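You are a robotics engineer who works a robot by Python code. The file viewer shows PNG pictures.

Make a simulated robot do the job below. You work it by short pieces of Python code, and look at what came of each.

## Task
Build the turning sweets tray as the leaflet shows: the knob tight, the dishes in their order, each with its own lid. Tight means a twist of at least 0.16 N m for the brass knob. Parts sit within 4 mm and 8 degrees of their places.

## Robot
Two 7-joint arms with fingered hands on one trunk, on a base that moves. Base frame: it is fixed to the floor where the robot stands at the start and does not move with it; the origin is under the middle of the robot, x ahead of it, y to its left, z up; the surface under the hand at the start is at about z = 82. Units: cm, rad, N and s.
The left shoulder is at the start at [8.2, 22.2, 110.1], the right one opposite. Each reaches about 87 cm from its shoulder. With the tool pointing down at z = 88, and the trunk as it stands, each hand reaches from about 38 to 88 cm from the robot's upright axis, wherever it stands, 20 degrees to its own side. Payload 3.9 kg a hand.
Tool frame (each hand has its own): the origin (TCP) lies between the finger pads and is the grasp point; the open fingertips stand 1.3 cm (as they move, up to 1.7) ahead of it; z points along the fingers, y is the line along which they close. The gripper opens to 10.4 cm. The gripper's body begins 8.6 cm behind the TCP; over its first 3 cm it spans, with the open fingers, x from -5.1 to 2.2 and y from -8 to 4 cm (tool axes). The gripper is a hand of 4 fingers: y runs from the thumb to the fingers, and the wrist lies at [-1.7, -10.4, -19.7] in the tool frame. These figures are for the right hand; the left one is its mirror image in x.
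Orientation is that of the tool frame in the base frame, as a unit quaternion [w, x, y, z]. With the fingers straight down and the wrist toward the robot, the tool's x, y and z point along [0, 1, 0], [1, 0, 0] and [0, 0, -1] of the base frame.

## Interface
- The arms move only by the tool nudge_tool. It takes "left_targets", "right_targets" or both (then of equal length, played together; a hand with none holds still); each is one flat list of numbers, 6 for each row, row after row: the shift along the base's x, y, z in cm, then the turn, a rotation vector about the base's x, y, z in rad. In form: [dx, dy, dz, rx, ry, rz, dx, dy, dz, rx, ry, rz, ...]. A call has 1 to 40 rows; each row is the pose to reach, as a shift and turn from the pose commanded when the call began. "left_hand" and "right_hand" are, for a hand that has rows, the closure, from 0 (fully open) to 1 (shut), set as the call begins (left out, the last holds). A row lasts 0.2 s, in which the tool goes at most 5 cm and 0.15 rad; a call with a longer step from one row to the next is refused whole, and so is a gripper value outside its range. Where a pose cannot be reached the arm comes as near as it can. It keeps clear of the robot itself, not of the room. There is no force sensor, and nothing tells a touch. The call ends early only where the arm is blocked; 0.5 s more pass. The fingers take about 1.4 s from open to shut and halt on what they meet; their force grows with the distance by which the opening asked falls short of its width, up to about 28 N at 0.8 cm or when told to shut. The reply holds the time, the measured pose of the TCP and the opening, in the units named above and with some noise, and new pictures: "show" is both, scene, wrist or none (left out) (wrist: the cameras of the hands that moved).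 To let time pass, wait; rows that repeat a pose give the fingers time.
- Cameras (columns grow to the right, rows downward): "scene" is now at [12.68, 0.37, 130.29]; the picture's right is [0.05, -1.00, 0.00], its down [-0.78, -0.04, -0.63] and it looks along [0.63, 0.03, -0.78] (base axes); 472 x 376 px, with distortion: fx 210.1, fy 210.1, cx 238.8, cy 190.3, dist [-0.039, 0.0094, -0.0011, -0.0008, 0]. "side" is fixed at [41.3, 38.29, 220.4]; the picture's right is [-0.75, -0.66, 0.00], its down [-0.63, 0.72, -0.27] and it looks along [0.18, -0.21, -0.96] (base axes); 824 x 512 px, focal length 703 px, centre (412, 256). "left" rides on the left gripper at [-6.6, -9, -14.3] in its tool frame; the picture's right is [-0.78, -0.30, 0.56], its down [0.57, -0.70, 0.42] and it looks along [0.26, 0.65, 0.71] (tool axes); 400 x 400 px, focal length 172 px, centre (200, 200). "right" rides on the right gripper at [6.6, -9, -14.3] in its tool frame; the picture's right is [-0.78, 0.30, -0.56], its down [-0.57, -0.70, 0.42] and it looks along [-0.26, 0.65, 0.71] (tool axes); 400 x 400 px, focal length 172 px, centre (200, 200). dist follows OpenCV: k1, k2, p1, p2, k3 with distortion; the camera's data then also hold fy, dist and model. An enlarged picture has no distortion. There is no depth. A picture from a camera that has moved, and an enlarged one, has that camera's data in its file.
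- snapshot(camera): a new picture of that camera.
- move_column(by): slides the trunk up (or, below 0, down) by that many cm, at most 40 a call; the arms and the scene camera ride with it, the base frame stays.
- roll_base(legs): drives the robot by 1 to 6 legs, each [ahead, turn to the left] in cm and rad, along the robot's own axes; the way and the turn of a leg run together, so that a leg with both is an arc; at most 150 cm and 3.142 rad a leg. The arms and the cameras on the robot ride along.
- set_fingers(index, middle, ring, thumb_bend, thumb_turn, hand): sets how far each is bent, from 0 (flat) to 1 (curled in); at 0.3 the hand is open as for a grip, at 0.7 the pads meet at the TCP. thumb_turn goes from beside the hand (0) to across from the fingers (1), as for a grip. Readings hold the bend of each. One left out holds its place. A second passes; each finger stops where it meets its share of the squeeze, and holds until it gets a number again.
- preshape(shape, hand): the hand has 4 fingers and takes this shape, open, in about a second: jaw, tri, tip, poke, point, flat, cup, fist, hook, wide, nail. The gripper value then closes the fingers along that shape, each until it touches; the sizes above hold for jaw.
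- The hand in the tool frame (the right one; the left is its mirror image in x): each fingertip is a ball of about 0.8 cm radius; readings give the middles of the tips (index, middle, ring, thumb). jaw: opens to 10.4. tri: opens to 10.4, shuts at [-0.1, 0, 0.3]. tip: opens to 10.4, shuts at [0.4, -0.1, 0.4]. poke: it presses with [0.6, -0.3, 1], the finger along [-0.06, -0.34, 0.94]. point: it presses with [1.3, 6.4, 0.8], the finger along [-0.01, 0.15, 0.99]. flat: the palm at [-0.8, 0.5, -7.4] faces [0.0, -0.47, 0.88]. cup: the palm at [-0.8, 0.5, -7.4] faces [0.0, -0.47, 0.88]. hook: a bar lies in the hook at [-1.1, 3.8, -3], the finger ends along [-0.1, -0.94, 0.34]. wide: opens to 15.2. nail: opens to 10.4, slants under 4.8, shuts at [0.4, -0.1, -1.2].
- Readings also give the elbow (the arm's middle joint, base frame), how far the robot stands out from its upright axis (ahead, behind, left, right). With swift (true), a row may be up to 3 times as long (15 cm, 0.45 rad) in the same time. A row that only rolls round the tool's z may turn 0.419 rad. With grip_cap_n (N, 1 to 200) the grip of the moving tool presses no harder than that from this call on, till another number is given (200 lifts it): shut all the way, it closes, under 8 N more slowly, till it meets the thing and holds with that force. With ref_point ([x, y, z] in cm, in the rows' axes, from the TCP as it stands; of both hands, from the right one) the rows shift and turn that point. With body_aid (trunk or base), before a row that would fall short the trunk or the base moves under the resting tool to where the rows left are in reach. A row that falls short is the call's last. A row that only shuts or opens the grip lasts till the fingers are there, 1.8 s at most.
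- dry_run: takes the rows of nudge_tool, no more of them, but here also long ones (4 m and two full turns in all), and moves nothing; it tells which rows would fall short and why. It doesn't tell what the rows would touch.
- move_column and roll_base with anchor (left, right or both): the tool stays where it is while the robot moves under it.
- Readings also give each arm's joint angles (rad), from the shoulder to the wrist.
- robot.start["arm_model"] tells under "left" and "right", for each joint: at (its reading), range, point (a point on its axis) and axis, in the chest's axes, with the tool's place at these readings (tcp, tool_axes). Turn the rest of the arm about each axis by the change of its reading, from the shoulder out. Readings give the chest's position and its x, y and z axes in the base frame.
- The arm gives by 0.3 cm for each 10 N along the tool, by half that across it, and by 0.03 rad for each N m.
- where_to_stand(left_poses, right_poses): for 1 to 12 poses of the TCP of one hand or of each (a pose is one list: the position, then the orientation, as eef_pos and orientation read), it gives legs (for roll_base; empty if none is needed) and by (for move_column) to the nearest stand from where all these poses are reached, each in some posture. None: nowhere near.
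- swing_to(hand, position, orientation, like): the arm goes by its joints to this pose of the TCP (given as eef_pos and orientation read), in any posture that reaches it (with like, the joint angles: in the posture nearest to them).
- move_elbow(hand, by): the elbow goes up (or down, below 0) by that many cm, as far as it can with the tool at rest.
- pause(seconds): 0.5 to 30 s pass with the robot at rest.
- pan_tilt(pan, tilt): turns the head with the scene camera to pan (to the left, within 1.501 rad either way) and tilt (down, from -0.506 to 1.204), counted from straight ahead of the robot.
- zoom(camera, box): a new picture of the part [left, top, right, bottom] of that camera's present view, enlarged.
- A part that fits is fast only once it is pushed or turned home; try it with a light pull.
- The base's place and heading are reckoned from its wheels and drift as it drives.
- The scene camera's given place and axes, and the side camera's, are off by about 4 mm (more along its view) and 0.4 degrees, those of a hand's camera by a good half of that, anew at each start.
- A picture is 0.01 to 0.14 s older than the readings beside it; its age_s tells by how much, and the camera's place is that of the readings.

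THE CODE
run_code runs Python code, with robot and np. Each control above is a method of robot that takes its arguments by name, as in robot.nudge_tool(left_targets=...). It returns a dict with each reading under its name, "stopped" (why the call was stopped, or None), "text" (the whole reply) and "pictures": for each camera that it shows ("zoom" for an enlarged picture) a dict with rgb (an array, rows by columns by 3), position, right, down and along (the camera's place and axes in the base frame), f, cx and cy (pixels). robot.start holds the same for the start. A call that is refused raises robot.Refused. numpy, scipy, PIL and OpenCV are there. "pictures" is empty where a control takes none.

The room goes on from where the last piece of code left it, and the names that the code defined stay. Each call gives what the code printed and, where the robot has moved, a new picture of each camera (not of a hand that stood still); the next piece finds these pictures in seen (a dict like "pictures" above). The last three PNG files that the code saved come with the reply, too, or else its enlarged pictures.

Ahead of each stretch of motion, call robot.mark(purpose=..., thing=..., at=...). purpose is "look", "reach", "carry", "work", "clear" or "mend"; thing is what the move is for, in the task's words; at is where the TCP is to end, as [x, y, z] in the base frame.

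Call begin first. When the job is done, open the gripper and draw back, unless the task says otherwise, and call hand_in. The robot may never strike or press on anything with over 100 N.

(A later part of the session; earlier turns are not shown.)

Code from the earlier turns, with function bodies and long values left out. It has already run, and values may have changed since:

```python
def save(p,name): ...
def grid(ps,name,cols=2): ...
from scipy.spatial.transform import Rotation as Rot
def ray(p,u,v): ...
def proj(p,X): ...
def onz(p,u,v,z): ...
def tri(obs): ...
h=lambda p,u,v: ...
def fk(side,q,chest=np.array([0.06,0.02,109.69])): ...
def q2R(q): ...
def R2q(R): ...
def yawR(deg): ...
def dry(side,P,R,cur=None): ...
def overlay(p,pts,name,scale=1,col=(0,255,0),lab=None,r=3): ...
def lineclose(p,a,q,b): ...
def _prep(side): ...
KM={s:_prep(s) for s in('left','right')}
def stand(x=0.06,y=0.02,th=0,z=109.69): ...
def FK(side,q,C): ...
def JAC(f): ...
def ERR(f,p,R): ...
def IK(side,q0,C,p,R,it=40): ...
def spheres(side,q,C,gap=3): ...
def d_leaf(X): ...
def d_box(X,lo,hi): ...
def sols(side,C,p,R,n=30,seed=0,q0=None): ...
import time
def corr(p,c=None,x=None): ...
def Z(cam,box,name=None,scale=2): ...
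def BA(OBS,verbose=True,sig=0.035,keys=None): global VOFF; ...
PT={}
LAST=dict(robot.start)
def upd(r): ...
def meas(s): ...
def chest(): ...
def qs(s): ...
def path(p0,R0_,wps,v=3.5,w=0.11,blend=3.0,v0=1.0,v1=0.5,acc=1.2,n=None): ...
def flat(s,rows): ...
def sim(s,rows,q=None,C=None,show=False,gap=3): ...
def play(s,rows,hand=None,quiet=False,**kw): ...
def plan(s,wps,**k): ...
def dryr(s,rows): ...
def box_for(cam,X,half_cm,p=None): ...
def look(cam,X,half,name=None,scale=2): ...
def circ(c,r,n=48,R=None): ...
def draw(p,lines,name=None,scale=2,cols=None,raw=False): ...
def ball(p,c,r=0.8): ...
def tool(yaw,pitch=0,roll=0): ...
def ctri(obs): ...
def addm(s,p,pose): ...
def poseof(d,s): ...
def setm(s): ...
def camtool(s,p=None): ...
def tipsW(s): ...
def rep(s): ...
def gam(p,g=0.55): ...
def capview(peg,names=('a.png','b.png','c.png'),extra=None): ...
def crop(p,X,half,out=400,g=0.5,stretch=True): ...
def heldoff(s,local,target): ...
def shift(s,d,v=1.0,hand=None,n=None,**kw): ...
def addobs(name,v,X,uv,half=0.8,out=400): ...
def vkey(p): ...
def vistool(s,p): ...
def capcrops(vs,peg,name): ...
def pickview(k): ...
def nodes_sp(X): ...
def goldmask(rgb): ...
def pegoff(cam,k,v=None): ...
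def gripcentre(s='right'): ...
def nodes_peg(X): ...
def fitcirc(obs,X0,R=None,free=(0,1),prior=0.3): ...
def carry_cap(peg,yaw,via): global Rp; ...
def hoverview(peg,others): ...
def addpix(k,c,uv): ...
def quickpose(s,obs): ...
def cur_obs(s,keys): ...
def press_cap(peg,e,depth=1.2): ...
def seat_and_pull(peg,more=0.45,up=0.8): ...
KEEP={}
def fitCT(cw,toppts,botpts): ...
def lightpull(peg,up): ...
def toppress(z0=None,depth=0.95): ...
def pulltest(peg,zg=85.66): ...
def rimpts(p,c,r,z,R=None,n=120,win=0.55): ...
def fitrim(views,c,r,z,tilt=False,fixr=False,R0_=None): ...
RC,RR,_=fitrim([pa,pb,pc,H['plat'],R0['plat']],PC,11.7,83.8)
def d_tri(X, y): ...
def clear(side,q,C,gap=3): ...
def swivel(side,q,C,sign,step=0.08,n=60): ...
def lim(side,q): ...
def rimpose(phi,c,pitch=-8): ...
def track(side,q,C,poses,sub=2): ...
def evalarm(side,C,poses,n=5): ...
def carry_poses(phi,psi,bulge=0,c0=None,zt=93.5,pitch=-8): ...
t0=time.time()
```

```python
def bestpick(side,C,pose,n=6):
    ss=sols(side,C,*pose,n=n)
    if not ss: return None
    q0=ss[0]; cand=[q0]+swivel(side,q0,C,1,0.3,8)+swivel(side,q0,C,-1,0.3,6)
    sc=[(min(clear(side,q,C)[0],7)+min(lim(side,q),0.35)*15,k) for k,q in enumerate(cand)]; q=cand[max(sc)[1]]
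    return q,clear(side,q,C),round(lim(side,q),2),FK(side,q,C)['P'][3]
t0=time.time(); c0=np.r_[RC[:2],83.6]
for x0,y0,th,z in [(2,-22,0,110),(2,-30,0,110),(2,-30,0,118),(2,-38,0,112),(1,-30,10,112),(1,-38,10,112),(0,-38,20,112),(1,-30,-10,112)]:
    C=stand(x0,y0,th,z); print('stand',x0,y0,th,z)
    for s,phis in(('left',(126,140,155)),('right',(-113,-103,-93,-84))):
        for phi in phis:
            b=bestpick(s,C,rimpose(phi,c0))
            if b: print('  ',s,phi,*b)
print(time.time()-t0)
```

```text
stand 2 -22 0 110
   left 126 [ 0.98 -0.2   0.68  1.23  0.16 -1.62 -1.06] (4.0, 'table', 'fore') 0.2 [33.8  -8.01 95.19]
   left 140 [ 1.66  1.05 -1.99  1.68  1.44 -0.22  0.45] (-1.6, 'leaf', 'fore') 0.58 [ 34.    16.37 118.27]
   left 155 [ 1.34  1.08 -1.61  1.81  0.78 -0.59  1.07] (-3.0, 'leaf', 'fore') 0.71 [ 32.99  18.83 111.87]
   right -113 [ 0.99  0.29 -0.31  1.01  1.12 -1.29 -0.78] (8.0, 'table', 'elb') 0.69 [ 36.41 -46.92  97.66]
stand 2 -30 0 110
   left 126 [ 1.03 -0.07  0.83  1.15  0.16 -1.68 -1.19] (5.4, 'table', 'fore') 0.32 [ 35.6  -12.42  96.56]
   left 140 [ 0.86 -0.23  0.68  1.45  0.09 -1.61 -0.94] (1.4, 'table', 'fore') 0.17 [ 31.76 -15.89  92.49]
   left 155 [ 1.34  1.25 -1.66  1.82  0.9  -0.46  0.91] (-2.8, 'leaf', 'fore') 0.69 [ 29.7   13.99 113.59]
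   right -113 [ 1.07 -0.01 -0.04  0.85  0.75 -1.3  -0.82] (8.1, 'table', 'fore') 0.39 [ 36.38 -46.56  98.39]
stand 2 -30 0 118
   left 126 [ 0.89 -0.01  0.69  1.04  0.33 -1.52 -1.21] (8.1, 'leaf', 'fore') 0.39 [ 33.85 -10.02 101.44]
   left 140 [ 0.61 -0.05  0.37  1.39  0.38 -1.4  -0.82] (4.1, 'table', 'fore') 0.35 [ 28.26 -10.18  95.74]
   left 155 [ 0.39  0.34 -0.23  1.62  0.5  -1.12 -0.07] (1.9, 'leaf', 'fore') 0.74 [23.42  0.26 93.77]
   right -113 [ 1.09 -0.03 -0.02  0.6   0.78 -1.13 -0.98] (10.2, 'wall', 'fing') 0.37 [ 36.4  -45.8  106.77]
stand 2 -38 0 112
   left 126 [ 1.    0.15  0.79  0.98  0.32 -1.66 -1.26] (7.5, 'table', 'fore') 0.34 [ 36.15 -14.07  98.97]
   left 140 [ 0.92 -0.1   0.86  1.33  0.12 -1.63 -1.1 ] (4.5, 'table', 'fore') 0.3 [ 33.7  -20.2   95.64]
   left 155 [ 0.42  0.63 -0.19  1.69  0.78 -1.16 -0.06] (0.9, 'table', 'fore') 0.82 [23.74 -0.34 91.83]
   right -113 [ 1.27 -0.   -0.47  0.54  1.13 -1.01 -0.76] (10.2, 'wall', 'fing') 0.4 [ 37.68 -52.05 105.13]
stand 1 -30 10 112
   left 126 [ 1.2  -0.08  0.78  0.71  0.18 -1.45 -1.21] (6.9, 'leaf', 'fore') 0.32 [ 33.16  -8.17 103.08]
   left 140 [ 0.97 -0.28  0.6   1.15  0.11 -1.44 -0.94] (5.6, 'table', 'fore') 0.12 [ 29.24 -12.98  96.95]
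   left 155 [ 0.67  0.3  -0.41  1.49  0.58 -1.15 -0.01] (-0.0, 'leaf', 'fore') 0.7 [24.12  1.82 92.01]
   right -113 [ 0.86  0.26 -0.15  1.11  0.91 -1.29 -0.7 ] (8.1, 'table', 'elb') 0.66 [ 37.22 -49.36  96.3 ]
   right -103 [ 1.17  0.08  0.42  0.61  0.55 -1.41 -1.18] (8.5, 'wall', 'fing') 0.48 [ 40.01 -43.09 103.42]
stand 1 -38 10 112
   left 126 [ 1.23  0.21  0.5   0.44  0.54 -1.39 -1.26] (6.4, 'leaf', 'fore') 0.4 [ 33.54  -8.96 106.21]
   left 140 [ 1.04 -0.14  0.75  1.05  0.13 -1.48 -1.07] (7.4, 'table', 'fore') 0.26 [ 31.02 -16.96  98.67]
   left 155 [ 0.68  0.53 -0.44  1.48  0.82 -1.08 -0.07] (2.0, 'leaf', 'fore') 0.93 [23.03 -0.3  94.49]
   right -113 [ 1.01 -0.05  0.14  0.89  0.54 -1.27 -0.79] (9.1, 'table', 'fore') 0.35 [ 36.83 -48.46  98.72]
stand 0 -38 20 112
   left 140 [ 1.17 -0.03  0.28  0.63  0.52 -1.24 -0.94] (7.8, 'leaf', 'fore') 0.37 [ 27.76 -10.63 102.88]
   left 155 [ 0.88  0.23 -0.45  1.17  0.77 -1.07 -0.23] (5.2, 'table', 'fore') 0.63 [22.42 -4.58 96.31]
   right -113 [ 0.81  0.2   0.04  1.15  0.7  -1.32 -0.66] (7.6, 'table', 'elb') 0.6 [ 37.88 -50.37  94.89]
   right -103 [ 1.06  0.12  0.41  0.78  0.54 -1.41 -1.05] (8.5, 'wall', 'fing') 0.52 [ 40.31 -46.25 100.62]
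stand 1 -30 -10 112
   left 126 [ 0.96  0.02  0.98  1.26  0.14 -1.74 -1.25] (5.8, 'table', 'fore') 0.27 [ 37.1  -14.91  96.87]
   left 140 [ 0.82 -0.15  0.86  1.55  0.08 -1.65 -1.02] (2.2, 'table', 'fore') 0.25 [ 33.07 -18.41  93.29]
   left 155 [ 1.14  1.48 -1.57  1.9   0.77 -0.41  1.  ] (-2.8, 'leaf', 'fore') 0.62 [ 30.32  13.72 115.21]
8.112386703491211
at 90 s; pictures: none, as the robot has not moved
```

```python
def allpost(side,C,pose,n=8):
    ss=sols(side,C,*pose,n=n)
    if not ss: return []
    q0=ss[0]; return swivel(side,q0,C,-1,0.2,14)[::-1]+[q0]+swivel(side,q0,C,1,0.2,14)
t0=time.time()
for x0,y0,th,z in [(2.5,0,0,112),(2.5,0,0,120),(2,-10,0,114),(2,-10,0,120),(2,-16,0,118)]:
    C=stand(x0,y0,th,z); print('stand',x0,y0,th,z)
    for s,phis in(('left',(145,160,183)),('right',(-118,-112,-106))):
        for phi in phis:
            A=allpost(s,C,rimpose(phi,c0))
            if not A: continue
            if s=='right': print('   right',phi,'q4 max',max(round(q[3],2) for q in A)); continue
            print('   left',phi,' '.join('(%d,%d|%.1f|%.2f)'%(*FK(s,q,C)['P'][3][1:],clear(s,q,C)[0],lim(s,q)) for q in A[::2]))
print(time.time()-t0)
```

```text
stand 2.5 0 0 112
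   left 145 (9,92|-3.5|0.03) (13,91|-3.9|0.23) (18,92|-3.8|0.43) (22,95|-4.5|0.61) (25,99|-4.5|0.76) (26,104|-3.6|0.87) (27,108|-3.7|0.93) (25,113|-1.2|0.79) (23,117|0.6|0.55) (21,120|1.6|0.36) (19,121|2.4|0.23)
   left 160 (8,92|-3.0|0.02) (11,91|-3.6|0.17) (16,92|-3.8|0.36) (19,95|-4.5|0.53) (22,99|-4.7|0.67) (23,104|-4.0|0.77) (23,109|-3.7|0.82) (22,114|-1.2|0.73) (19,119|-0.1|0.49) (15,122|0.5|0.27) (12,124|0.8|0.09)
   left 183 (6,95|-2.3|0.02) (8,96|-3.6|0.12) (11,97|-3.4|0.26) (13,100|-3.5|0.38) (14,104|-3.7|0.47) (14,108|-3.6|0.52) (13,113|-2.8|0.52) (11,117|-0.9|0.48) (7,120|2.2|0.33) (4,122|4.9|0.13)
   right -118 q4 max 1.0
   right -112 q4 max 0.66
stand 2.5 0 0 120
   left 145 (9,99|-3.5|0.03) (13,98|-3.0|0.21) (17,99|-3.5|0.39) (21,101|-3.6|0.55) (23,104|-3.6|0.69) (25,108|-3.7|0.78) (25,112|-2.7|0.83) (24,116|-0.2|0.72) (22,119|1.5|0.51) (20,121|2.6|0.35)
   left 160 (9,99|-1.5|0.03) (13,98|-3.7|0.21) (16,99|-3.8|0.38) (19,102|-3.8|0.53) (21,106|-3.7|0.64) (22,110|-3.6|0.71) (21,115|-1.7|0.72) (19,119|0.1|0.55) (16,122|1.2|0.32) (13,125|1.9|0.11)
   left 183 (7,103|0.3|0.02) (9,103|-1.8|0.13) (11,104|-3.3|0.24) (12,107|-3.8|0.33) (12,110|-3.7|0.39) (12,114|-3.1|0.41) (10,117|-0.7|0.38) (7,121|2.2|0.30) (4,123|4.6|0.09)
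   right -118 q4 max 0.76
stand 2 -10 0 114
   left 145 (0,92|1.4|0.05) (5,91|-3.5|0.25) (11,91|-3.2|0.47) (16,93|-3.8|0.68) (20,97|-3.7|0.87) (23,101|-3.2|0.96) (24,106|-3.6|0.95) (24,111|-3.5|0.94) (23,115|-1.9|0.78) (21,118|-0.3|0.56) (19,120|0.9|0.40)
   left 160 (0,91|0.3|0.02) (4,90|-1.6|0.23) (10,91|-3.7|0.45) (15,93|-3.8|0.66) (18,97|-3.7|0.84) (21,102|-3.6|0.93) (22,107|-3.8|0.91) (21,112|-3.6|0.90) (19,117|-1.4|0.65) (17,121|0.1|0.42) (13,124|1.1|0.23)
   left 183 (0,92|1.0|0.03) (3,92|-0.8|0.22) (7,93|-3.6|0.40) (11,96|-3.7|0.56) (13,100|-3.7|0.67) (14,105|-3.4|0.74) (14,110|-3.6|0.83) (12,116|-1.7|0.70) (9,120|1.4|0.47) (5,124|4.4|0.25) (0,126|7.1|0.05)
   right -118 q4 max 1.11
   right -112 q4 max 0.86
stand 2 -10 0 120
   left 145 (0,98|2.5|0.02) (4,96|-1.4|0.21) (10,96|-3.2|0.42) (14,98|-3.8|0.62) (18,100|-3.6|0.80) (21,104|-3.7|0.94) (22,109|-3.7|1.04) (22,113|-3.3|1.01) (21,117|-1.5|0.78) (20,119|0.3|0.59) (19,121|1.5|0.45)
   left 160 (0,96|4.4|0.04) (5,95|0.1|0.24) (10,96|-3.2|0.45) (15,98|-3.5|0.64) (18,101|-3.7|0.81) (20,106|-3.7|0.93) (20,111|-3.7|1.00) (20,115|-2.6|0.81) (18,120|-0.4|0.57) (15,123|1.1|0.36)
   left 183 (0,98|6.3|0.02) (2,97|2.8|0.18) (6,98|-1.0|0.35) (9,100|-3.3|0.50) (12,103|-3.4|0.63) (13,108|-3.4|0.72) (13,113|-3.7|0.76) (11,117|-1.0|0.67) (8,122|2.4|0.43) (4,125|5.2|0.21)
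   right -118 q4 max 0.96
   right -112 q4 max 0.6
stand 2 -16 0 118
   left 145 (-5,96|5.1|0.02) (-1,94|3.0|0.18) (3,94|-1.4|0.39) (9,94|-3.7|0.60) (14,97|-3.7|0.81) (18,100|-3.7|0.98) (20,105|-3.2|0.96) (21,109|-3.2|0.95) (21,113|-3.7|0.95) (20,117|-2.0|0.76) (18,119|-0.7|0.58) (17,121|0.3|0.46)
   left 160 (-5,94|3.4|0.02) (0,93|1.7|0.21) (4,93|-0.6|0.43) (10,94|-3.4|0.65) (14,97|-3.7|0.85) (17,102|-3.6|0.92) (19,106|-3.4|0.90) (19,111|-3.4|0.89) (18,116|-3.1|0.80) (16,120|-1.2|0.56) (14,123|0.5|0.35)
   left 183 (-6,94|3.5|0.02) (-2,93|2.3|0.18) (2,94|1.2|0.38) (6,96|-2.5|0.57) (10,99|-3.6|0.73) (12,103|-3.7|0.77) (13,108|-3.2|0.84) (12,114|-3.1|0.86) (10,119|-0.3|0.61) (7,123|3.1|0.38) (2,127|6.2|0.16)
   right -118 q4 max 1.06
   right -112 q4 max 0.8
4.005779027938843
at 90 s; pictures: none, as the robot has not moved
```

```python
def support(th): a=np.radians(th+2.4); return 10.5*abs(np.cos(a))+9*abs(np.sin(a))+13
TG={'slv':(79.06,3.7,85.2),'knob':(86,3.5,85.3),'lFY':(85,30,84.8),'lFG':(85.3,39.3,84.8),'lNB':(58,30.6,84.8),'lNY':(58.3,40,84.8),'dNG':(57.5,13,85),'dNB':(57.7,23,85),'dFY':(83,21,85),'plC':(48.4,-15.8,91.5),'plL':(48.4,-8.5,91),'plR':(48.4,-23,91),'plN':(41,-15.8,91),'plF':(56,-15.8,91)}
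def yawtable(side,C,X,yaws=range(-150,181,30),n=3):
    row=''
    for yw in yaws:
        pose=(np.array(X,float),tool(yw,-2.5)); ss=sols(side,C,*pose,n=n,seed=1)
        if not ss: row+='   . '; continue
        A=swivel(side,ss[0],C,-1,0.4,6)+ss+swivel(side,ss[0],C,1,0.4,6)
        good=[clear(side,q,C)[0] for q in A if lim(side,q)>0.2]
        row+='%4.0f '%max(good) if good else '   l '
    return row
t0=time.time()
for side,y0,th,z in [('right',18,60,132),('right',14,85,135),('left',25,-70,132)]:
    x0=27.2+0.042*y0-support(th)-1.5; C=stand(x0,y0,th,z); print(side,round(x0,1),y0,th,z,'shoulder',FK(side,KM[side]['at'],C)['P'][1]); print('      '+''.join('%4d '%y for y in range(-150,181,30)))
    for k,X in TG.items(): print('%5s '%k+yawtable(side,C,X))
print(time.time()-t0)
```

```text
right 0.6 18 60 132 shoulder [ 23.97  14.93 133.78]
      -150 -120  -90  -60  -30    0   30   60   90  120  150  180 
  slv    .    .    4    8    8    7    6    6    .    .    .    . 
 knob    .    .    .    2    1    0   -1    .    .    .    .    . 
  lFY    .    .    .    .    3    3    1    2    .    .    .    . 
  lFG    .    .    .    .    .    3    1    .    .    .    .    . 
  lNB    7    7    .    l   -3   -1    2    5    8    8    9    7 
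  lNY    6    1    .    l   -2   -1    1    3    8    8    7    7 
  dNG    6    l    l   -2   -3   -2    l    1    6    8    7    6 
  dNB   12    7    .   -2   -3   -1    2    4    5   11   12   12 
  dFY    .    .    .    5    4    4    3    3    .    .    .    . 
  plC    l    .    .    .    .   11   17   17   16    .    .    . 
  plL    l    l    .    .    .    .   10   12   11    .    .    l 
  plR   13    .    .    .    .    .    .   18   18    .    .    . 
  plN    l    4    .    .    .    .    .   15   14    .    .    . 
  plF    l    l    l    .    .    .   16   18    .    .    .    . 
right 3.8 14 85 135 shoulder [ 26.28  21.09 136.78]
      -150 -120  -90  -60  -30    0   30   60   90  120  150  180 
  slv    .    .    4    8    4    7    6    6    .    .    .    . 
 knob    .    .    .    2    1    0   -1    .    .    .    .    . 
  lFY    .    .    .    4    3    3    1    2    .    .    .    . 
  lFG    .    .    .    .    3    3    1    2    .    .    .    . 
  lNB    7    7    .   -3   -3   -1    2    2    5    8    9    7 
  lNY    6    5    .    l   -3   -1    1    l    6    8    7    7 
  dNG    6    l    .   -4    .    .   -1    .    5    8    7    6 
  dNB   10    7    .   -3   -3    l    l    1    5   11   12   12 
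  dFY    .    .    1    5    4    4    3    3    .    .    .    . 
  plC    l    8    .    .    .    .    .    .   15    .    .    . 
  plL    l   -0    .    .    .    .    .    .   11   11    .    . 
  plR    l   12    .    .    .    .    .    .   14   14    .    . 
  plN    l    l    .    .    .    .    .    .   14    .    .    . 
  plF    l   10    .    .    .    .    l   16   16   15    .    . 
left 1.4 25 -70 132 shoulder [ 25.08  24.9  132.38]
      -150 -120  -90  -60  -30    0   30   60   90  120  150  180 
  slv    .    .    7    6    6    8    8    9    .    .    .    . 
 knob    .    .    .   -1   -1    1    1    .    .    .    .    . 
  lFY    .    .    .    1    1    3    3    4    .    .    .    . 
  lFG    .    .    .    .    2    3    3    4    .    .    .    . 
  lNB   10    4   -2   -3   -3   -3   -3   -3   -3    l    9    9 
  lNY    7    3    1   -2   -3   -4   -3   -3   -3    l    l    7 
  dNG    6    6    7   -0   -0   -2   -3   -3    .    6    5    6 
  dNB   11    8   -1   -3   -3   -3   -3   -3    l    7   12   11 
  dFY    .    .    .    3    3    4    4    6    .    .    .    . 
  plC   11    6    1    4    6    8    7    .    .   16   16   15 
  plL    9    3   -1   -2    2    6    l    .    .   11   11   12 
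  plR   15   12    5    5    8   14   18    l    .    .    .   10 
  plN    7    3    3    6    9   11    l    .    .   14   15   13 
  plF   13   11    5    3    2    6   11    l    l    .    .   12 
40.33000731468201
at 90 s; pictures: none, as the robot has not moved
```

```python
sdc=corr(robot.snapshot(camera='side')['pictures']['side'],'side')
for uv in [(612,18),(700,70),(824,140),(824,512),(824,330),(700,512),(100,500)]: print('side floor',uv,onz(sdc,*uv,0))
w=Z('right',[0,0,160,160],'a.png',2); wc=corr(w)
for uv in [(0,0),(0,100),(100,60),(150,20)]: print('wrist floor',uv,onz(wc,*uv,0))
save(KEEP['stand'],'b.png'); kc=corr(KEEP['stand'])
print({k:v for k,v in KEEP['stand'].items() if k!='rgb'})
# old full wrist view from the last cap pick
Z('side',[560,0,824,164],'c.png',1);
```

```text
side floor (612, 18) [  87.4  -122.73    0.  ]
side floor (700, 70) [  51.43 -126.15    0.  ]
side floor (824, 140) [   4.13 -131.76    0.  ]
side floor (824, 512) [-60.33 -29.14   0.  ]
side floor (824, 330) [-31.13 -75.61  -0.  ]
side floor (700, 512) [-32.84  -5.06   0.  ]
side floor (100, 500) [103.09 109.55   0.  ]
wrist floor (0, 0) [-102.92  138.08   -0.  ]
wrist floor (0, 100) [-72.54 101.15   0.  ]
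wrist floor (100, 60) [-81.72 145.15   0.  ]
wrist floor (150, 20) [-96.42 187.88   0.  ]
{'position': array([ 56.79,  -7.49, 100.97]), 'right': array([0.38, 0.73, 0.57]), 'down': array([ 0.89, -0.11, -0.45]), 'along': array([-0.27,  0.68, -0.68]), 'f': 201.2, 'cx': 166.4, 'cy': 233.6, 'age_s': 0.023, 'cam': 'right'}
at 90 s; pictures: a.png, b.png, c.png
```

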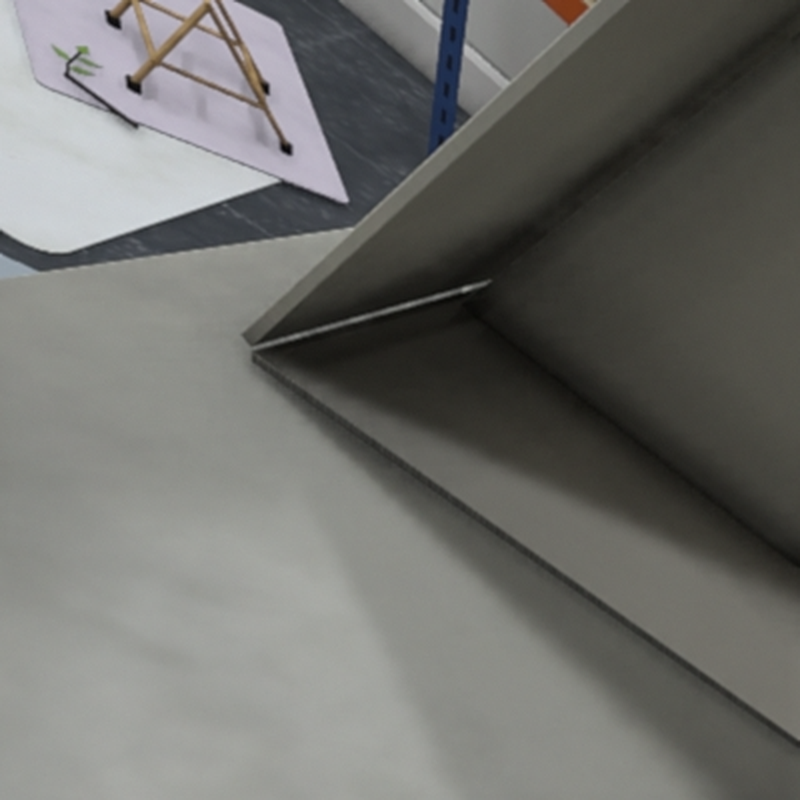

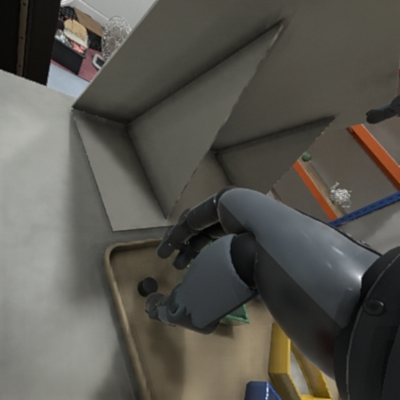

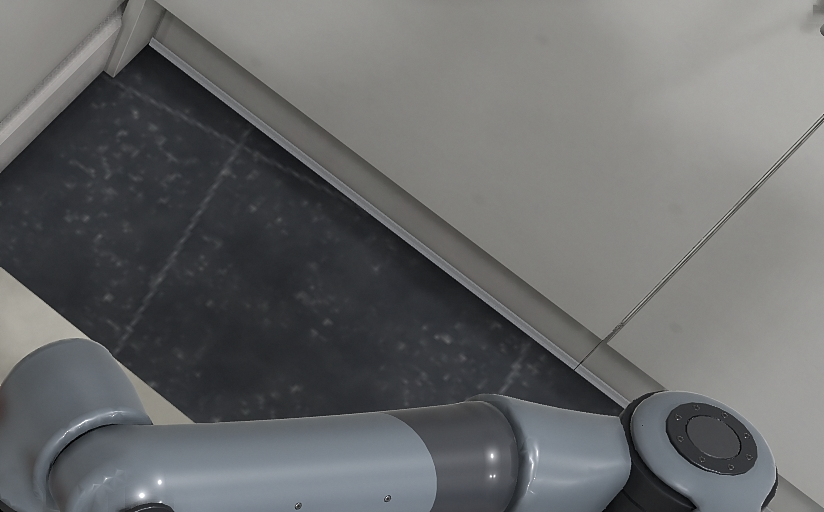

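```python
def drive(x,y,th,legs,ds=3):
    out=[(x,y,th)]
    for L,a in legs:
        n=int(max(abs(L)/ds,abs(a)/0.08,1))
        for k in range(n):
            x+=L/n*np.cos(th+a/n/2); y+=L/n*np.sin(th+a/n/2); th+=a/n; out.append((x,y,th))
    return out
def basegap(x,y,th):
    a=np.linspace(0,2*np.pi,72); cx=np.sign(np.cos(a))*10.5+13*np.cos(a); cy=np.sign(np.sin(a))*9+13*np.sin(a)
    X=x+cx*np.cos(th)-cy*np.sin(th); Y=y+cx*np.sin(th)+cy*np.cos(th); Xs=X-0.042*Y
    return d_box(np.c_[Xs,Y,0*X],[27.2,-39,-1],[95,49.5,1]).min()
def simdrive(legs,z,qL,qR,start=(0,0,0)):
    tr=drive(*start,legs); cl={'left':(99,),'right':(99,)}
    for k,(x,y,th) in enumerate(tr):
        for s,q in(('left',qL),('right',qR)):
            c=clear(s,q,stand(x,y,np.degrees(th),z))
            if c[0]<cl[s][0]: cl[s]=c+(k,)
    return np.array(tr[-1]),round(min(basegap(*t) for t in tr),1),cl
c0=np.r_[RC[:2],83.6]
for x0,y0,th,z in [(1.5,-26,0,118),(1.5,-30,0,118),(1,-30,6,118),(1,-34,8,116)]:
    C=stand(x0,y0,th,z); print('stand',x0,y0,th,z,'gap',round(basegap(x0,y0,np.radians(th)),1))
    for s,phis in(('left',(128,138,148)),('right',(-116,-110,-104))):
        for phi in phis:
            A=allpost(s,C,rimpose(phi,c0))
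            if not A: continue
            if s=='right': print('   right',phi,'q4 max',max(round(q[3],2) for q in A)); continue
            print('   left',phi,' '.join('(%d,%d|%.1f|%.2f)'%(*FK(s,q,C)['P'][3][1:],clear(s,q,C)[0],lim(s,q)) for q in A[::2]))
```

```text
stand 1.5 -26 0 118 gap 0.7
   left 128 (-13,109|10.2|0.17) (-12,106|9.8|0.17) (-11,103|9.0|0.21) (-8,100|7.4|0.29) (-5,99|4.7|0.40) (-1,98|0.8|0.55) (2,98|-3.2|0.72) (6,100|-3.0|0.88) (10,103|-3.7|1.03) (12,106|-2.8|1.18) (13,110|-3.3|1.12) (13,114|-1.5|0.89) (12,117|1.0|0.63) (10,119|3.1|0.36) (9,121|4.9|0.07)
   left 138 (-16,103|10.4|0.02) (-14,100|9.7|0.07) (-11,98|6.7|0.18) (-7,96|4.5|0.33) (-2,95|2.1|0.51) (2,96|-2.1|0.71) (7,98|-3.3|0.91) (11,101|-3.4|1.05) (14,105|-3.5|1.03) (15,110|-2.7|1.02) (15,114|-3.1|1.01) (14,118|-1.0|0.89) (12,121|1.2|0.67) (10,122|2.8|0.57)
   left 148 (-15,97|6.5|0.02) (-11,95|3.8|0.16) (-6,93|2.2|0.35) (0,93|1.7|0.57) (5,95|-2.2|0.79) (9,98|-3.8|0.94) (13,102|-3.0|0.92) (15,107|-3.3|0.90) (15,111|-3.8|0.89) (15,115|-3.5|0.89) (14,118|-3.3|0.78) (13,120|-2.4|0.61)
   right -116 q4 max 0.89
   right -110 q4 max 0.42
stand 1.5 -30 0 118 gap 0.6
   left 128 (-14,109|10.4|0.27) (-14,107|10.4|0.26) (-13,104|10.1|0.29) (-11,101|8.7|0.35) (-8,99|6.4|0.46) (-4,98|3.0|0.59) (0,99|-0.9|0.71) (3,100|-3.2|0.84) (7,103|-3.4|0.98) (9,106|-2.9|1.12) (10,110|-3.6|1.05) (10,113|-1.8|0.82) (9,116|0.6|0.57) (7,119|2.8|0.30) (6,120|4.5|0.02)
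   left 138 (-19,107|10.4|0.08) (-18,104|10.4|0.09) (-16,101|10.2|0.14) (-13,98|7.1|0.23) (-9,96|4.9|0.37) (-5,95|4.0|0.54) (0,96|0.0|0.74) (4,98|-2.9|0.93) (8,101|-3.8|1.08) (11,105|-3.0|1.06) (12,110|-3.2|1.05) (12,114|-3.4|1.04) (11,117|-1.1|0.99) (10,120|1.1|0.78) (8,122|2.9|0.49)
   left 148 (-19,99|8.4|0.02) (-15,96|5.3|0.14) (-11,94|3.0|0.30) (-6,93|2.1|0.49) (0,94|1.6|0.71) (4,96|-1.6|0.93) (8,100|-2.8|0.94) (11,105|-3.7|0.92) (13,109|-3.4|0.90) (13,113|-2.9|0.89) (12,116|-2.7|0.90) (11,119|-2.8|0.71) (11,120|-2.5|0.57)
   right -116 q4 max 0.8
stand 1 -30 6 118 gap 0.2
   left 128 (-11,111|8.8|0.29) (-11,108|8.5|0.28) (-10,106|8.0|0.29) (-8,104|6.8|0.34) (-6,102|5.0|0.43) (-3,101|2.3|0.55) (0,102|-0.7|0.69) (2,103|-3.4|0.83) (5,105|-2.6|0.96) (7,108|-3.4|0.97) (7,111|-3.6|0.93) (7,114|-1.2|0.66) (6,116|0.9|0.39) (4,118|2.6|0.10)
   left 138 (-16,108|10.4|0.07) (-16,105|10.4|0.08) (-14,102|10.4|0.13) (-11,100|8.8|0.22) (-8,98|6.8|0.35) (-4,97|3.5|0.51) (0,98|-0.1|0.69) (4,100|-2.7|0.87) (7,103|-3.3|1.03) (9,107|-2.9|1.16) (10,111|-3.6|1.21) (10,115|-2.7|1.05) (9,118|-0.4|0.79) (7,120|1.6|0.51) (6,121|3.2|0.21)
   left 148 (-16,100|8.9|0.02) (-14,98|6.6|0.12) (-10,96|4.5|0.27) (-5,95|3.7|0.46) (0,96|1.5|0.67) (4,98|-1.5|0.87) (8,101|-2.7|1.05) (10,106|-3.6|1.05) (11,110|-2.9|1.03) (11,114|-2.9|1.02) (10,118|-3.1|0.77) (9,120|-2.9|0.56) (9,121|-2.7|0.46)
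   right -116 q4 max 1.01
   right -110 q4 max 0.75
stand 1 -34 8 116 gap 0.6
   left 128 (-11,110|8.8|0.40) (-11,109|8.7|0.38) (-11,106|8.5|0.38) (-10,105|7.6|0.42) (-8,103|6.2|0.49) (-5,102|3.9|0.59) (-3,102|1.3|0.71) (0,103|-1.2|0.83) (1,105|-2.5|0.86) (3,107|-3.4|0.86) (3,110|-3.7|0.85) (3,113|-1.9|0.59) (2,115|0.0|0.31) (0,116|1.7|0.03)
   left 138 (-18,108|10.4|0.14) (-17,105|10.4|0.15) (-15,102|10.4|0.19) (-13,99|8.4|0.27) (-10,98|6.5|0.39) (-6,97|5.1|0.54) (-2,97|1.6|0.71) (1,99|-1.1|0.88) (4,102|-3.1|1.04) (6,106|-3.0|1.17) (7,110|-3.7|1.15) (7,113|-3.1|0.92) (6,116|-0.9|0.65) (4,118|1.1|0.37) (3,120|2.8|0.07)
   left 148 (-20,101|10.1|0.02) (-17,98|7.1|0.10) (-14,96|4.5|0.24) (-9,94|3.1|0.40) (-5,94|3.2|0.60) (0,96|1.3|0.80) (4,99|-1.1|0.99) (7,103|-2.2|1.08) (8,107|-2.7|1.06) (9,111|-2.1|1.05) (8,115|-1.7|0.93) (6,119|-0.6|0.66) (5,122|1.3|0.50)
   right -116 q4 max 1.06
   right -110 q4 max 0.82
at 90 s; pictures: none, as the robot has not moved
```

```python
S1=(-0.3,-32,8); ZC=118; PHL,PHR=134,-113; PIT=-12
C1=stand(*S1,ZC); print(basegap(S1[0],S1[1],np.radians(S1[2])))
def pickpost(s,C,pose,ey):
    A=allpost(s,C,pose); return min(A,key=lambda q:abs(FK(s,q,C)['P'][3][1]-ey)+max(0,FK(s,q,C)['P'][3][2]-112))
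def both(c,psi): return {'left':rimpose(PHL+psi,c,PIT),'right':rimpose(PHR+psi,c,PIT)}
def armgap(qa,qb,C):
    Xa,ra,_=spheres('left',qa,C); Xb,rb,_=spheres('right',qb,C); return round((np.linalg.norm(Xa[:,None]-Xb[None],axis=2)-ra[:,None]-rb[None]).min(),1)
P0=both(c0,0); Q={'left':pickpost('left',C1,P0['left'],-12),'right':pickpost('right',C1,P0['right'],-52)}
def show(tag,Q,C): print(tag,*['| %s %s %s %.2f'%(Q[s],FK(s,Q[s],C)['P'][3].round(),clear(s,Q[s],C),lim(s,Q[s])) for s in Q],armgap(Q['left'],Q['right'],C))
def seq(Q,C,ca,pa,cb,pb,n=4,tag=''):
    for t in np.linspace(0,1,n+1)[1:]:
        P=both(np.array(ca)+(np.array(cb)-ca)*t,pa+(pb-pa)*t); Q=dict(Q)
        for s in Q:
            Q[s],e=IK(s,Q[s],C,*P[s])
            if e>0.1: print('FAIL',s,e)
        if t in(0.5,1): show(tag,Q,C)
    return Q
show('pick',Q,C1); QP=dict(Q)
ca=c0+[0,0,3]; cb=c0+[-6,-1,10]; PSI=16
Q=seq(Q,C1,c0,0,ca,0,2,'lift'); Q=seq(Q,C1,ca,0,cb,PSI,4,'up')
BK=23; e,g,cl=simdrive([(-BK,0)],ZC,Q['left'],Q['right'],(S1[0],S1[1],np.radians(S1[2]))); print(e,cl)
C2=stand(e[0],e[1],S1[2],ZC); cc=cb+np.r_[e[:2]-S1[:2],0]; print(cc)
Q=seq(Q,C2,cc,PSI,np.r_[PT['sp'][:2],93.5],PSI,4,'over'); Q=seq(Q,C2,np.r_[PT['sp'][:2],93.5],PSI,np.r_[PT['sp'][:2],86.9],PSI,4,'down')
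```

```text
1.237576227527999
pick | [ 1.1  -0.14  0.96  0.82  0.1  -1.32 -1.27] [ 31. -12. 106.] (8.2, 'leaf', 'fore') 0.26 | [ 0.97  0.29 -0.43  0.82  1.23 -0.99 -0.84] [ 37. -52. 105.] (9.7, 'table', 'cam') 0.69 11.5
lift | [ 1.11 -0.15  0.96  0.86  0.09 -1.36 -1.26] [ 31. -12. 106.] (8.2, 'leaf', 'fore') 0.25 | [ 0.96  0.3  -0.43  0.87  1.22 -1.01 -0.8 ] [ 37. -52. 105.] (10.3, 'wall', 'fing') 0.71 11.5
lift | [ 1.12 -0.16  0.96  0.9   0.08 -1.39 -1.24] [ 31. -13. 106.] (8.2, 'leaf', 'fore') 0.24 | [ 0.96  0.32 -0.43  0.91  1.21 -1.03 -0.76] [ 37. -53. 105.] (10.3, 'wall', 'fing') 0.72 11.5
up | [ 0.94 -0.38  0.77  1.36  0.04 -1.5  -1.04] [ 27. -18. 102.] (8.5, 'leaf', 'wrist') 0.03 | [ 0.98  0.37 -0.4   0.98  1.3  -1.18 -0.85] [ 37. -54. 106.] (11.9, 'wall', 'fing') 0.77 11.5
up | [ 0.66 -0.38  0.37  1.68  0.08 -1.54 -0.72] [ 23. -18.  98.] (5.4, 'leaf', 'wrist') 0.02 | [ 1.02  0.41 -0.37  0.99  1.38 -1.33 -0.93] [ 38. -55. 107.] (11.8, 'shelf', 'wrist') 0.68 11.5
[-23.08 -35.2    0.14] {'left': (2.9, 'leaf', 'wrist', 2), 'right': (11.8, 'shelf', 'wrist', 0)}
[ 50.16 -20.93  93.6 ]
over | [ 0.66 -0.34  0.4   1.71  0.12 -1.58 -0.75] [  0. -20.  97.] (9.1, 'leaf', 'hand') 0.06 | [ 1.01  0.38 -0.39  1.03  1.36 -1.3  -0.88] [ 15. -57. 107.] (19.6, 'table', 'cam') 0.71 11.5
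over | [ 0.66 -0.31  0.44  1.73  0.16 -1.61 -0.78] [  0. -19.  97.] (7.1, 'leaf', 'hand') 0.09 | [ 1.01  0.34 -0.42  1.06  1.33 -1.27 -0.83] [ 15. -56. 107.] (19.6, 'table', 'cam') 0.73 11.5
down | [ 0.61 -0.32  0.44  1.7   0.17 -1.55 -0.82] [ -1. -19.  96.] (6.3, 'leaf', 'hand') 0.08 | [ 0.99  0.32 -0.43  1.01  1.33 -1.23 -0.89] [ 14. -56. 106.] (16.3, 'table', 'cam') 0.72 11.5
down | [ 0.56 -0.32  0.45  1.66  0.19 -1.48 -0.86] [ -2. -19.  95.] (5.8, 'leaf', 'hand') 0.08 | [ 0.98  0.29 -0.44  0.93  1.33 -1.19 -0.96] [ 14. -55. 105.] (13.0, 'table', 'cam') 0.69 11.5
at 90 s; pictures: none, as the robot has not moved
```

```python
qL,qR=qs('left'),qs('right'); print(LAST['robot x, y, heading'],LAST['chest position'])
legsA=[(-22,0),(0,-1.05)]; eA,g,cl=simdrive(legsA,118.3,qL,qR); print(eA,g,cl)
# travel posture for the left arm, defined at the final stand
for X,yw in(([62,-14,98],-40),([66,-12,96],-42),([68,-11,93],-45)):
    q=QP['left']; p0_,R0_=P0['left']
    for p,R in path(p0_,R0_,[(p0_+[0,0,5],R0_),(np.array(X,float),tool(yw,PIT))]): q,e=IK('left',q,C1,p,R)
    legsB=[(37.5,0),(0,1.19),(3,0)]
    print(X,q,FK('left',q,C1)['P'][3],round(lim('left',q),2),simdrive(legsB,118.3,q,qR,tuple(eA)),armgap(q,qR,C1))
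print('right hand at stand 1',FK('right',qR,C1)['p'])
rows=path(FK('right',qR,C1)['p'],Rot.from_matrix(FK('right',qR,C1)['R']),[(P0['right'][0]+[0,0,8],P0['right'][1]),P0['right']]); print(sim('right',rows,qR,C1))
```

```text
[-0.28, 0.13, -0.001] [0.05, -0.07, 110.29]
[-22.     0.    -1.05] 3.3 {'left': (5.1, 'leaf', 'thumb', 2), 'right': (9.4, 'leaf', 'fing', 4)}
[62, -14, 98] [ 0.78 -0.38  0.42  1.68  0.14 -1.7  -0.8 ] [ 24.75 -18.45  99.53] 0.02 (array([ -0.37, -32.11,   0.14]), np.float64(1.3), {'left': (6.4, 'leaf', 'wrist', 26), 'right': (16.6, 'shelf', 'wrist', 27)}) 13.3
[66, -12, 96] [ 1.   -0.38  0.72  1.43  0.05 -1.63 -0.99] [ 27.94 -18.61 103.49] 0.02 (array([ -0.37, -32.11,   0.14]), np.float64(1.3), {'left': (7.2, 'leaf', 'wrist', 26), 'right': (16.6, 'shelf', 'wrist', 27)}) 16.7
[68, -11, 93] [ 1.13 -0.35  0.94  1.23 -0.02 -1.56 -1.15] [ 29.75 -17.9  105.97] 0.05 (array([ -0.37, -32.11,   0.14]), np.float64(1.3), {'left': (8.2, 'leaf', 'wrist', 26), 'right': (16.6, 'shelf', 'wrist', 27)}) 17.1
right hand at stand 1 [ 54.71 -35.37  95.24]
(array([ 1.05,  0.43, -0.79,  0.84,  1.57, -0.84, -0.8 ]), (9.7, 'table', 'cam', 11), np.float64(0.02), array([ 38.04, -54.23, 107.42]))
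at 90 s; pictures: none, as the robot has not moved
```

```python
def fullseq(S1,ZC,phl,phr,psi=12,BK=23,up=8,verbose=False):
    global PHL,PHR; PHL,PHR=phl,phr
    C=stand(*S1,ZC); P0=both(c0,0); AL=allpost('left',C,P0['left']); AR=allpost('right',C,P0['right'])
    if not AL or not AR: return None
    qR0=max(AR,key=lambda q:lim('right',q)); best=None
    th=np.radians(S1[2]); hd=np.array([np.cos(th),np.sin(th),0])
    steps=[(C,c0+[0,0,d],0) for d in(0,3)]+[(C,c0+[-2,-1,4],psi/2),(C,c0+[-4,-2,5],psi)]
    cb=c0+[-4,-2,5+up]
    for b in np.linspace(0,BK,7): steps.append((stand(S1[0]-b*hd[0],S1[1]-b*hd[1],S1[2],ZC+up),cb-b*hd,psi))
    Ce=steps[-1][0]; ce=steps[-1][1]; ct=np.r_[PT['sp'][:2],93.5]
    steps+=[(Ce,(ce+ct)/2,psi),(Ce,ct,psi),(Ce,ct-[0,0,3],psi),(Ce,ct-[0,0,6.6],psi)]
    def run(s,q):
        cl=99;lm=9;q4=9
        for Cx,c,ps in steps:
            q,e=IK(s,q,Cx,*both(c,ps)[s])
            if e>0.1: return None
            cl=min(cl,clear(s,q,Cx)[0]); lm=min(lm,lim(s,q)); q4=min(q4,q[3])
        return cl,round(lm,2),round(q4,2)
    for q in AL[::2]:
        if FK('left',q,C)['P'][3][1]>-3: continue
        r=run('left',q)
        if r and (best is None or min(r[0],6)+12*min(r[1],.4)>best[0]): best=(round(min(r[0],6)+12*min(r[1],.4),1),r,q,FK('left',q,C)['P'][3].round())
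    return best,run('right',qR0),round(basegap(S1[0],S1[1],th),1),ce
for S,z in [((-0.6,-33,10),116),((-1,-36,14),114),((-1,-39,14),112),((-1.5,-37,19),112),((-1.5,-41,19),110)]:
    for phl,phr in((134,-113),(142,-109)):
        print(S,z,phl,phr,fullseq(S,z,phl,phr))
```

```text
(-0.6, -33, 10) 116 134 -113 ((7.1, (2.5, 0.38, np.float64(0.89)), array([ 0.91,  0.13,  0.12,  0.89,  0.78, -1.24, -0.95]), array([ 28.,  -5., 101.])), (8.8, 0.88, np.float64(0.94)), np.float64(1.3), array([ 52.29, -22.72,  96.6 ]))
(-0.6, -33, 10) 116 142 -109 ((6.2, (1.8, 0.37, np.float64(1.13)), array([ 0.76,  0.1 ,  0.03,  1.13,  0.68, -1.19, -0.71]), array([25., -6., 97.])), (8.1, 0.7, np.float64(0.74)), np.float64(1.3), array([ 52.29, -22.72,  96.6 ]))
(-1, -36, 14) 114 134 -113 ((7.0, (2.2, 0.63, np.float64(0.67)), array([ 1.07,  0.24, -0.14,  0.67,  1.08, -1.15, -0.98]), array([ 28.,  -5., 104.])), (9.2, 0.92, np.float64(1.03)), np.float64(1.6), array([ 52.62, -24.29,  96.6 ]))
(-1, -36, 14) 114 142 -109 ((7.5, (2.7, 0.64, np.float64(1.02)), array([ 0.88,  0.25, -0.22,  1.02,  0.95, -1.1 , -0.67]), array([25., -4., 99.])), (8.4, 0.83, np.float64(0.86)), np.float64(1.6), array([ 52.62, -24.29,  96.6 ]))
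(-1, -39, 14) 112 134 -113 ((7.4, (2.6, 0.57, np.float64(0.6)), array([ 1.13,  0.32, -0.23,  0.6 ,  1.22, -1.16, -1.01]), array([ 28.,  -6., 104.])), (9.4, 0.87, np.float64(1.0)), np.float64(3.4), array([ 52.62, -24.29,  96.6 ]))
(-1, -39, 14) 112 142 -109 ((6.6, (1.8, 0.67, np.float64(0.99)), array([ 0.91,  0.29, -0.17,  0.99,  0.97, -1.15, -0.71]), array([25., -6., 98.])), (8.6, 0.78, np.float64(0.81)), np.float64(3.4), array([ 52.62, -24.29,  96.6 ]))
(-1.5, -37, 19) 112 134 -113 None
(-1.5, -37, 19) 112 142 -109 ((8.3, (3.5, 0.59, np.float64(0.8)), array([ 1.06,  0.18, -0.27,  0.8 ,  1.02, -1.07, -0.74]), array([ 25.,  -5., 101.])), (8.7, 0.9, np.float64(1.03)), np.float64(1.6), array([ 53.19, -26.22,  96.6 ]))
(-1.5, -41, 19) 110 134 -113 None
(-1.5, -41, 19) 110 142 -109 ((8.2, (3.4, 0.7, np.float64(0.74)), array([ 1.14,  0.33, -0.47,  0.74,  1.3 , -1.04, -0.77]), array([ 25.,  -6., 102.])), (8.9, 0.88, np.float64(0.94)), np.float64(3.4), array([ 53.19, -26.22,  96.6 ]))
at 90 s; pictures: none, as the robot has not moved
```

```python
S1=(-1.2,-37.5,16); ZC=113; PHL,PHR=140,-110; C1=stand(*S1,ZC); P0=both(c0,0); print(basegap(S1[0],S1[1],np.radians(S1[2])))
AL=allpost('left',C1,P0['left']); print(' '.join('(%d,%d|%.1f|%.2f)'%(*FK('left',q,C1)['P'][3][1:],clear('left',q,C1)[0],lim('left',q)) for q in AL))
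Q={'left':pickpost('left',C1,P0['left'],-9),'right':max(allpost('right',C1,P0['right']),key=lambda q:lim('right',q))}; QP=dict(Q); show('pick',Q,C1)
PSI=22; cb=c0+[-4,-2,5]
Q=seq(Q,C1,c0,0,c0+[0,0,3],0,2,'lift'); Q=seq(Q,C1,c0+[0,0,3],0,cb,PSI,4,'up')
BK=25; e,g,cl=simdrive([(-BK,0)],ZC+6,Q['left'],Q['right'],(S1[0],S1[1],np.radians(S1[2]))); print(e,cl)
C2=stand(e[0],e[1],S1[2],ZC+6); cc=cb+np.r_[e[:2]-S1[:2],6]; print(cc)
Q=seq(Q,C2,cc,PSI,np.r_[PT['sp'][:2],93.5],PSI,4,'over'); Q=seq(Q,C2,np.r_[PT['sp'][:2],93.5],PSI,np.r_[PT['sp'][:2],86.9],PSI,4,'down')
```

```text
1.794634932819449
(-13,108|9.2|0.28) (-13,107|9.3|0.27) (-13,106|9.3|0.27) (-13,105|9.2|0.27) (-13,104|9.1|0.28) (-13,103|8.9|0.30) (-12,102|8.5|0.33) (-11,101|8.1|0.36) (-10,101|7.4|0.40) (-9,100|6.6|0.45) (-8,100|5.7|0.51) (-6,100|4.6|0.57) (-5,100|3.5|0.64) (-3,101|2.5|0.70) (-2,101|1.6|0.76) (-1,102|0.9|0.82) (0,103|0.3|0.85) (0,105|-0.2|0.86) (0,106|-0.5|0.86) (0,108|-0.7|0.85) (0,109|-0.6|0.84) (0,110|-0.5|0.70) (0,111|-0.2|0.55) (0,112|0.1|0.41) (-1,113|0.5|0.26) (-1,114|1.0|0.11) (-2,114|1.4|0.02)
pick | [ 1.04  0.05  0.2   0.78  0.67 -1.22 -0.92] [ 27.  -9. 101.] (6.6, 'leaf', 'fore') 0.45 | [ 1.09  0.62 -0.87  0.97  1.66 -0.84 -0.68] [ 41. -59. 105.] (9.7, 'table', 'cam') 0.94 11.2
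lift | [ 1.04  0.05  0.2   0.81  0.66 -1.25 -0.9 ] [ 27.  -9. 101.] (6.5, 'leaf', 'fore') 0.46 | [ 1.1   0.64 -0.87  1.    1.65 -0.85 -0.65] [ 41. -59. 106.] (9.8, 'wall', 'fing') 0.97 11.2
lift | [ 1.05  0.05  0.2   0.85  0.65 -1.28 -0.87] [ 27.  -9. 101.] (6.4, 'leaf', 'fore') 0.46 | [ 1.11  0.66 -0.87  1.03  1.65 -0.86 -0.62] [ 41. -60. 106.] (9.8, 'wall', 'fing') 1.00 11.2
up | [ 0.81 -0.1   0.14  1.28  0.4  -1.33 -0.58] [ 23. -13.  95.] (3.2, 'table', 'fore') 0.30 | [ 1.2   0.58 -0.79  0.76  1.8  -1.08 -0.98] [ 42. -57. 108.] (9.9, 'wall', 'fing') 0.73 11.2
FAIL right 1.3144470636278716
up | [ 0.65 -0.23  0.04  1.52  0.13 -1.33 -0.36] [ 20. -17.  92.] (1.4, 'table', 'fore') 0.17 | [ 1.27  0.44 -0.48  0.49  1.6  -1.36 -1.25] [ 42. -52. 109.] (8.7, 'wall', 'wrist') 0.45 10.6
[-25.23 -44.39   0.28] {'left': (6.9, 'table', 'fore', 0), 'right': (8.7, 'wall', 'wrist', 0)}
[ 50.91 -25.62  94.6 ]
FAIL right 1.2433331591237022
FAIL right 1.2579399949236745
over | [ 0.64 -0.17  0.11  1.55  0.21 -1.37 -0.43] [ -5. -22.  97.] (14.6, 'leaf', 'hand') 0.23 | [ 1.28  0.37 -0.52  0.5   1.59 -1.29 -1.2 ] [ 17. -57. 115.] (20.3, 'table', 'cam') 0.46 10.6
FAIL right 1.3636906700759928
FAIL right 1.5668922300724815
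over | [ 0.63 -0.1   0.18  1.56  0.29 -1.4  -0.5 ] [ -5. -20.  97.] (10.1, 'leaf', 'hand') 0.30 | [ 1.29  0.3  -0.56  0.5   1.59 -1.22 -1.15] [ 17. -55. 115.] (19.5, 'table', 'cam') 0.46 10.6
FAIL right 1.8335250358069564
FAIL right 2.1419162485330068
down | [ 0.59 -0.11  0.18  1.53  0.3  -1.33 -0.54] [ -6. -20.  96.] (9.7, 'leaf', 'hand') 0.29 | [ 1.25  0.28 -0.57  0.5   1.59 -1.18 -1.18] [ 16. -55. 113.] (16.2, 'table', 'cam') 0.46 10.4
FAIL right 2.492586407748521
FAIL right 2.8860556940255595
down | [ 0.55 -0.11  0.18  1.48  0.31 -1.26 -0.57] [ -7. -20.  96.] (9.2, 'leaf', 'hand') 0.29 | [ 1.2   0.27 -0.58  0.5   1.59 -1.14 -1.22] [ 16. -55. 112.] (12.9, 'table', 'cam') 0.46 10.1
at 90 s; pictures: none, as the robot has not moved
```

```python
S1=(-1.2,-37,15); ZC=118.3; PHL,PHR=141,-111; C1=stand(*S1,ZC); P0=both(c0,0); print(basegap(S1[0],S1[1],np.radians(S1[2])))
AL=allpost('left',C1,P0['left']); print(' '.join('(%d,%d|%.1f|%.2f)'%(*FK('left',q,C1)['P'][3][1:],clear('left',q,C1)[0],lim('left',q)) for q in AL))
Q={'left':pickpost('left',C1,P0['left'],-9),'right':max(allpost('right',C1,P0['right']),key=lambda q:lim('right',q))}; QP=dict(Q); show('pick',Q,C1)
cb=c0+[-3,-0.5,10]; PSI=5
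Q=seq(Q,C1,c0,0,c0+[0,0,3],0,2,'lift'); Q=seq(Q,C1,c0+[0,0,3],0,cb,PSI,4,'up')
BK=23; e,g,cl=simdrive([(-BK,0)],ZC,Q['left'],Q['right'],(S1[0],S1[1],np.radians(S1[2]))); print(e,cl)
C2=stand(e[0],e[1],S1[2],ZC); cc=cb+np.r_[e[:2]-S1[:2],0]; print(cc)
Q=seq(Q,C2,cc,PSI,np.r_[PT['sp'][:2],93.5],15,4,'over'); Q=seq(Q,C2,np.r_[PT['sp'][:2],93.5],15,np.r_[PT['sp'][:2],86.9],15,4,'down')
legsA=[(-22,0),(0,-1.135)]; eA,g,cl=simdrive(legsA,ZC,qL,qR); print(eA,g,cl)
q=QP['left']; p0_,R0_=P0['left']
for p,R in path(p0_,R0_,[(p0_+[0,0,5],R0_),(p0_+[-3,-2,11],R0_)]): q,e=IK('left',q,C1,p,R)
QT=q; legsB=[(41.8,0),(0,1.397),(3.3,0)]
print(QT,FK('left',q,C1)['P'][3],round(lim('left',q),2),simdrive(legsB,ZC,q,qR,tuple(eA)),armgap(q,qR,C1))
CA=stand(eA[0],eA[1],np.degrees(eA[2]),ZC); print('left tool before/after swing',FK('left',qL,CA)['p'],FK('left',QT,CA)['p'],[clear('left',qL+(QT-qL)*t,CA) for t in (0,.25,.5,.75,1)],[FK('left',qL+(QT-qL)*t,CA)['p'].round() for t in (.25,.5,.75)],[armgap(qL+(QT-qL)*t,qR,CA) for t in (0,.25,.5,.75,1)])
```

```text
1.8137488496621195
(-12,112|8.5|0.32) (-12,111|8.5|0.30) (-12,110|8.6|0.29) (-12,109|8.6|0.29) (-12,108|8.5|0.30) (-12,107|8.3|0.31) (-11,106|8.0|0.33) (-11,105|7.6|0.36) (-10,105|7.2|0.40) (-9,104|6.5|0.45) (-8,104|5.7|0.50) (-7,104|4.8|0.55) (-5,104|3.9|0.61) (-4,104|3.0|0.67) (-3,105|2.2|0.73) (-2,106|1.4|0.78) (-1,107|0.9|0.79) (0,108|0.4|0.80) (0,109|0.2|0.79) (0,111|0.1|0.78) (0,112|0.1|0.77) (0,113|0.2|0.68) (0,114|0.5|0.53) (-1,115|0.9|0.38) (-1,115|1.4|0.23) (-2,116|2.0|0.08) (-2,116|2.2|0.02)
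pick | [ 0.99  0.04  0.2   0.71  0.67 -1.12 -0.98] [ 26.  -9. 105.] (6.5, 'leaf', 'fore') 0.45 | [ 1.03  0.49 -0.79  0.82  1.59 -0.82 -0.79] [ 40. -56. 108.] (9.7, 'table', 'cam') 0.79 11.0
lift | [ 0.98  0.04  0.21  0.76  0.65 -1.15 -0.95] [ 26. -10. 105.] (6.5, 'leaf', 'fore') 0.44 | [ 1.04  0.52 -0.79  0.88  1.58 -0.83 -0.75] [ 40. -57. 108.] (10.0, 'wall', 'fing') 0.84 11.0
lift | [ 0.98  0.04  0.21  0.81  0.64 -1.19 -0.92] [ 26. -10. 105.] (6.4, 'leaf', 'fore') 0.44 | [ 1.04  0.54 -0.79  0.92  1.57 -0.84 -0.71] [ 40. -57. 109.] (10.0, 'wall', 'fing') 0.89 11.0
up | [ 0.88 -0.02  0.2   1.09  0.54 -1.31 -0.78] [ 25. -11. 102.] (7.2, 'leaf', 'fore') 0.38 | [ 1.04  0.62 -0.78  1.06  1.58 -0.9  -0.66] [ 40. -60. 110.] (11.0, 'wall', 'fing') 1.02 11.0
up | [ 0.82 -0.06  0.19  1.29  0.47 -1.4  -0.67] [ 24. -12. 100.] (8.0, 'leaf', 'wrist') 0.34 | [ 1.05  0.68 -0.76  1.15  1.6  -0.97 -0.63] [ 40. -61. 111.] (12.1, 'wall', 'fing') 1.04 11.0
[-23.42 -42.95   0.26] {'left': (2.8, 'leaf', 'wrist', 3), 'right': (12.1, 'wall', 'fing', 0)}
[ 53.72 -23.18  93.6 ]
over | [ 0.71 -0.07  0.2   1.47  0.42 -1.46 -0.63] [ -1. -18.  98.] (9.8, 'leaf', 'hand') 0.33 | [ 1.08  0.62 -0.77  1.11  1.62 -0.99 -0.68] [ 18. -65. 111.] (19.7, 'table', 'cam') 1.01 11.0
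over | [ 0.62 -0.08  0.22  1.62  0.37 -1.5  -0.59] [ -3. -18.  96.] (8.7, 'leaf', 'hand') 0.32 | [ 1.13  0.54 -0.78  1.05  1.64 -1.02 -0.75] [ 19. -62. 111.] (19.6, 'table', 'cam') 0.94 11.0
down | [ 0.57 -0.09  0.22  1.58  0.37 -1.43 -0.63] [ -4. -19.  95.] (8.0, 'leaf', 'hand') 0.31 | [ 1.1   0.5  -0.79  1.    1.64 -0.99 -0.81] [ 18. -62. 110.] (16.3, 'table', 'cam') 0.90 11.0
down | [ 0.54 -0.1   0.22  1.54  0.38 -1.36 -0.67] [ -5. -19.  95.] (7.5, 'leaf', 'hand') 0.30 | [ 1.08  0.45 -0.79  0.92  1.64 -0.96 -0.88] [ 18. -61. 109.] (13.0, 'table', 'cam') 0.86 11.0
[-22.     0.    -1.14] 3.3 {'left': (5.1, 'leaf', 'thumb', 2), 'right': (9.4, 'leaf', 'fing', 4)}
[ 0.89 -0.03  0.19  1.21  0.54 -1.43 -0.74] [ 24.78 -11.33 101.93] 0.37 (array([ -1.17, -37.04,   0.26]), np.float64(1.8), {'left': (7.0, 'leaf', 'wrist', 30), 'right': (16.3, 'shelf', 'wrist', 31)}) 16.7
left tool before/after swing [ 26.62 -36.15 113.09] [ 15.07 -62.51  94.9 ] [(10.1, 'leaf', 'elb'), (11.3, 'table', 'up'), (11.3, 'table', 'fore'), (13.2, 'table', 'fore'), (17.5, 'table', 'elb')] [array([ 28., -43., 111.]), array([ 27., -50., 107.]), array([ 23., -57., 101.])] [np.float64(35.0), np.float64(33.1), np.float64(29.4), np.float64(23.8), np.float64(16.7)]
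at 90 s; pictures: none, as the robot has not moved
```

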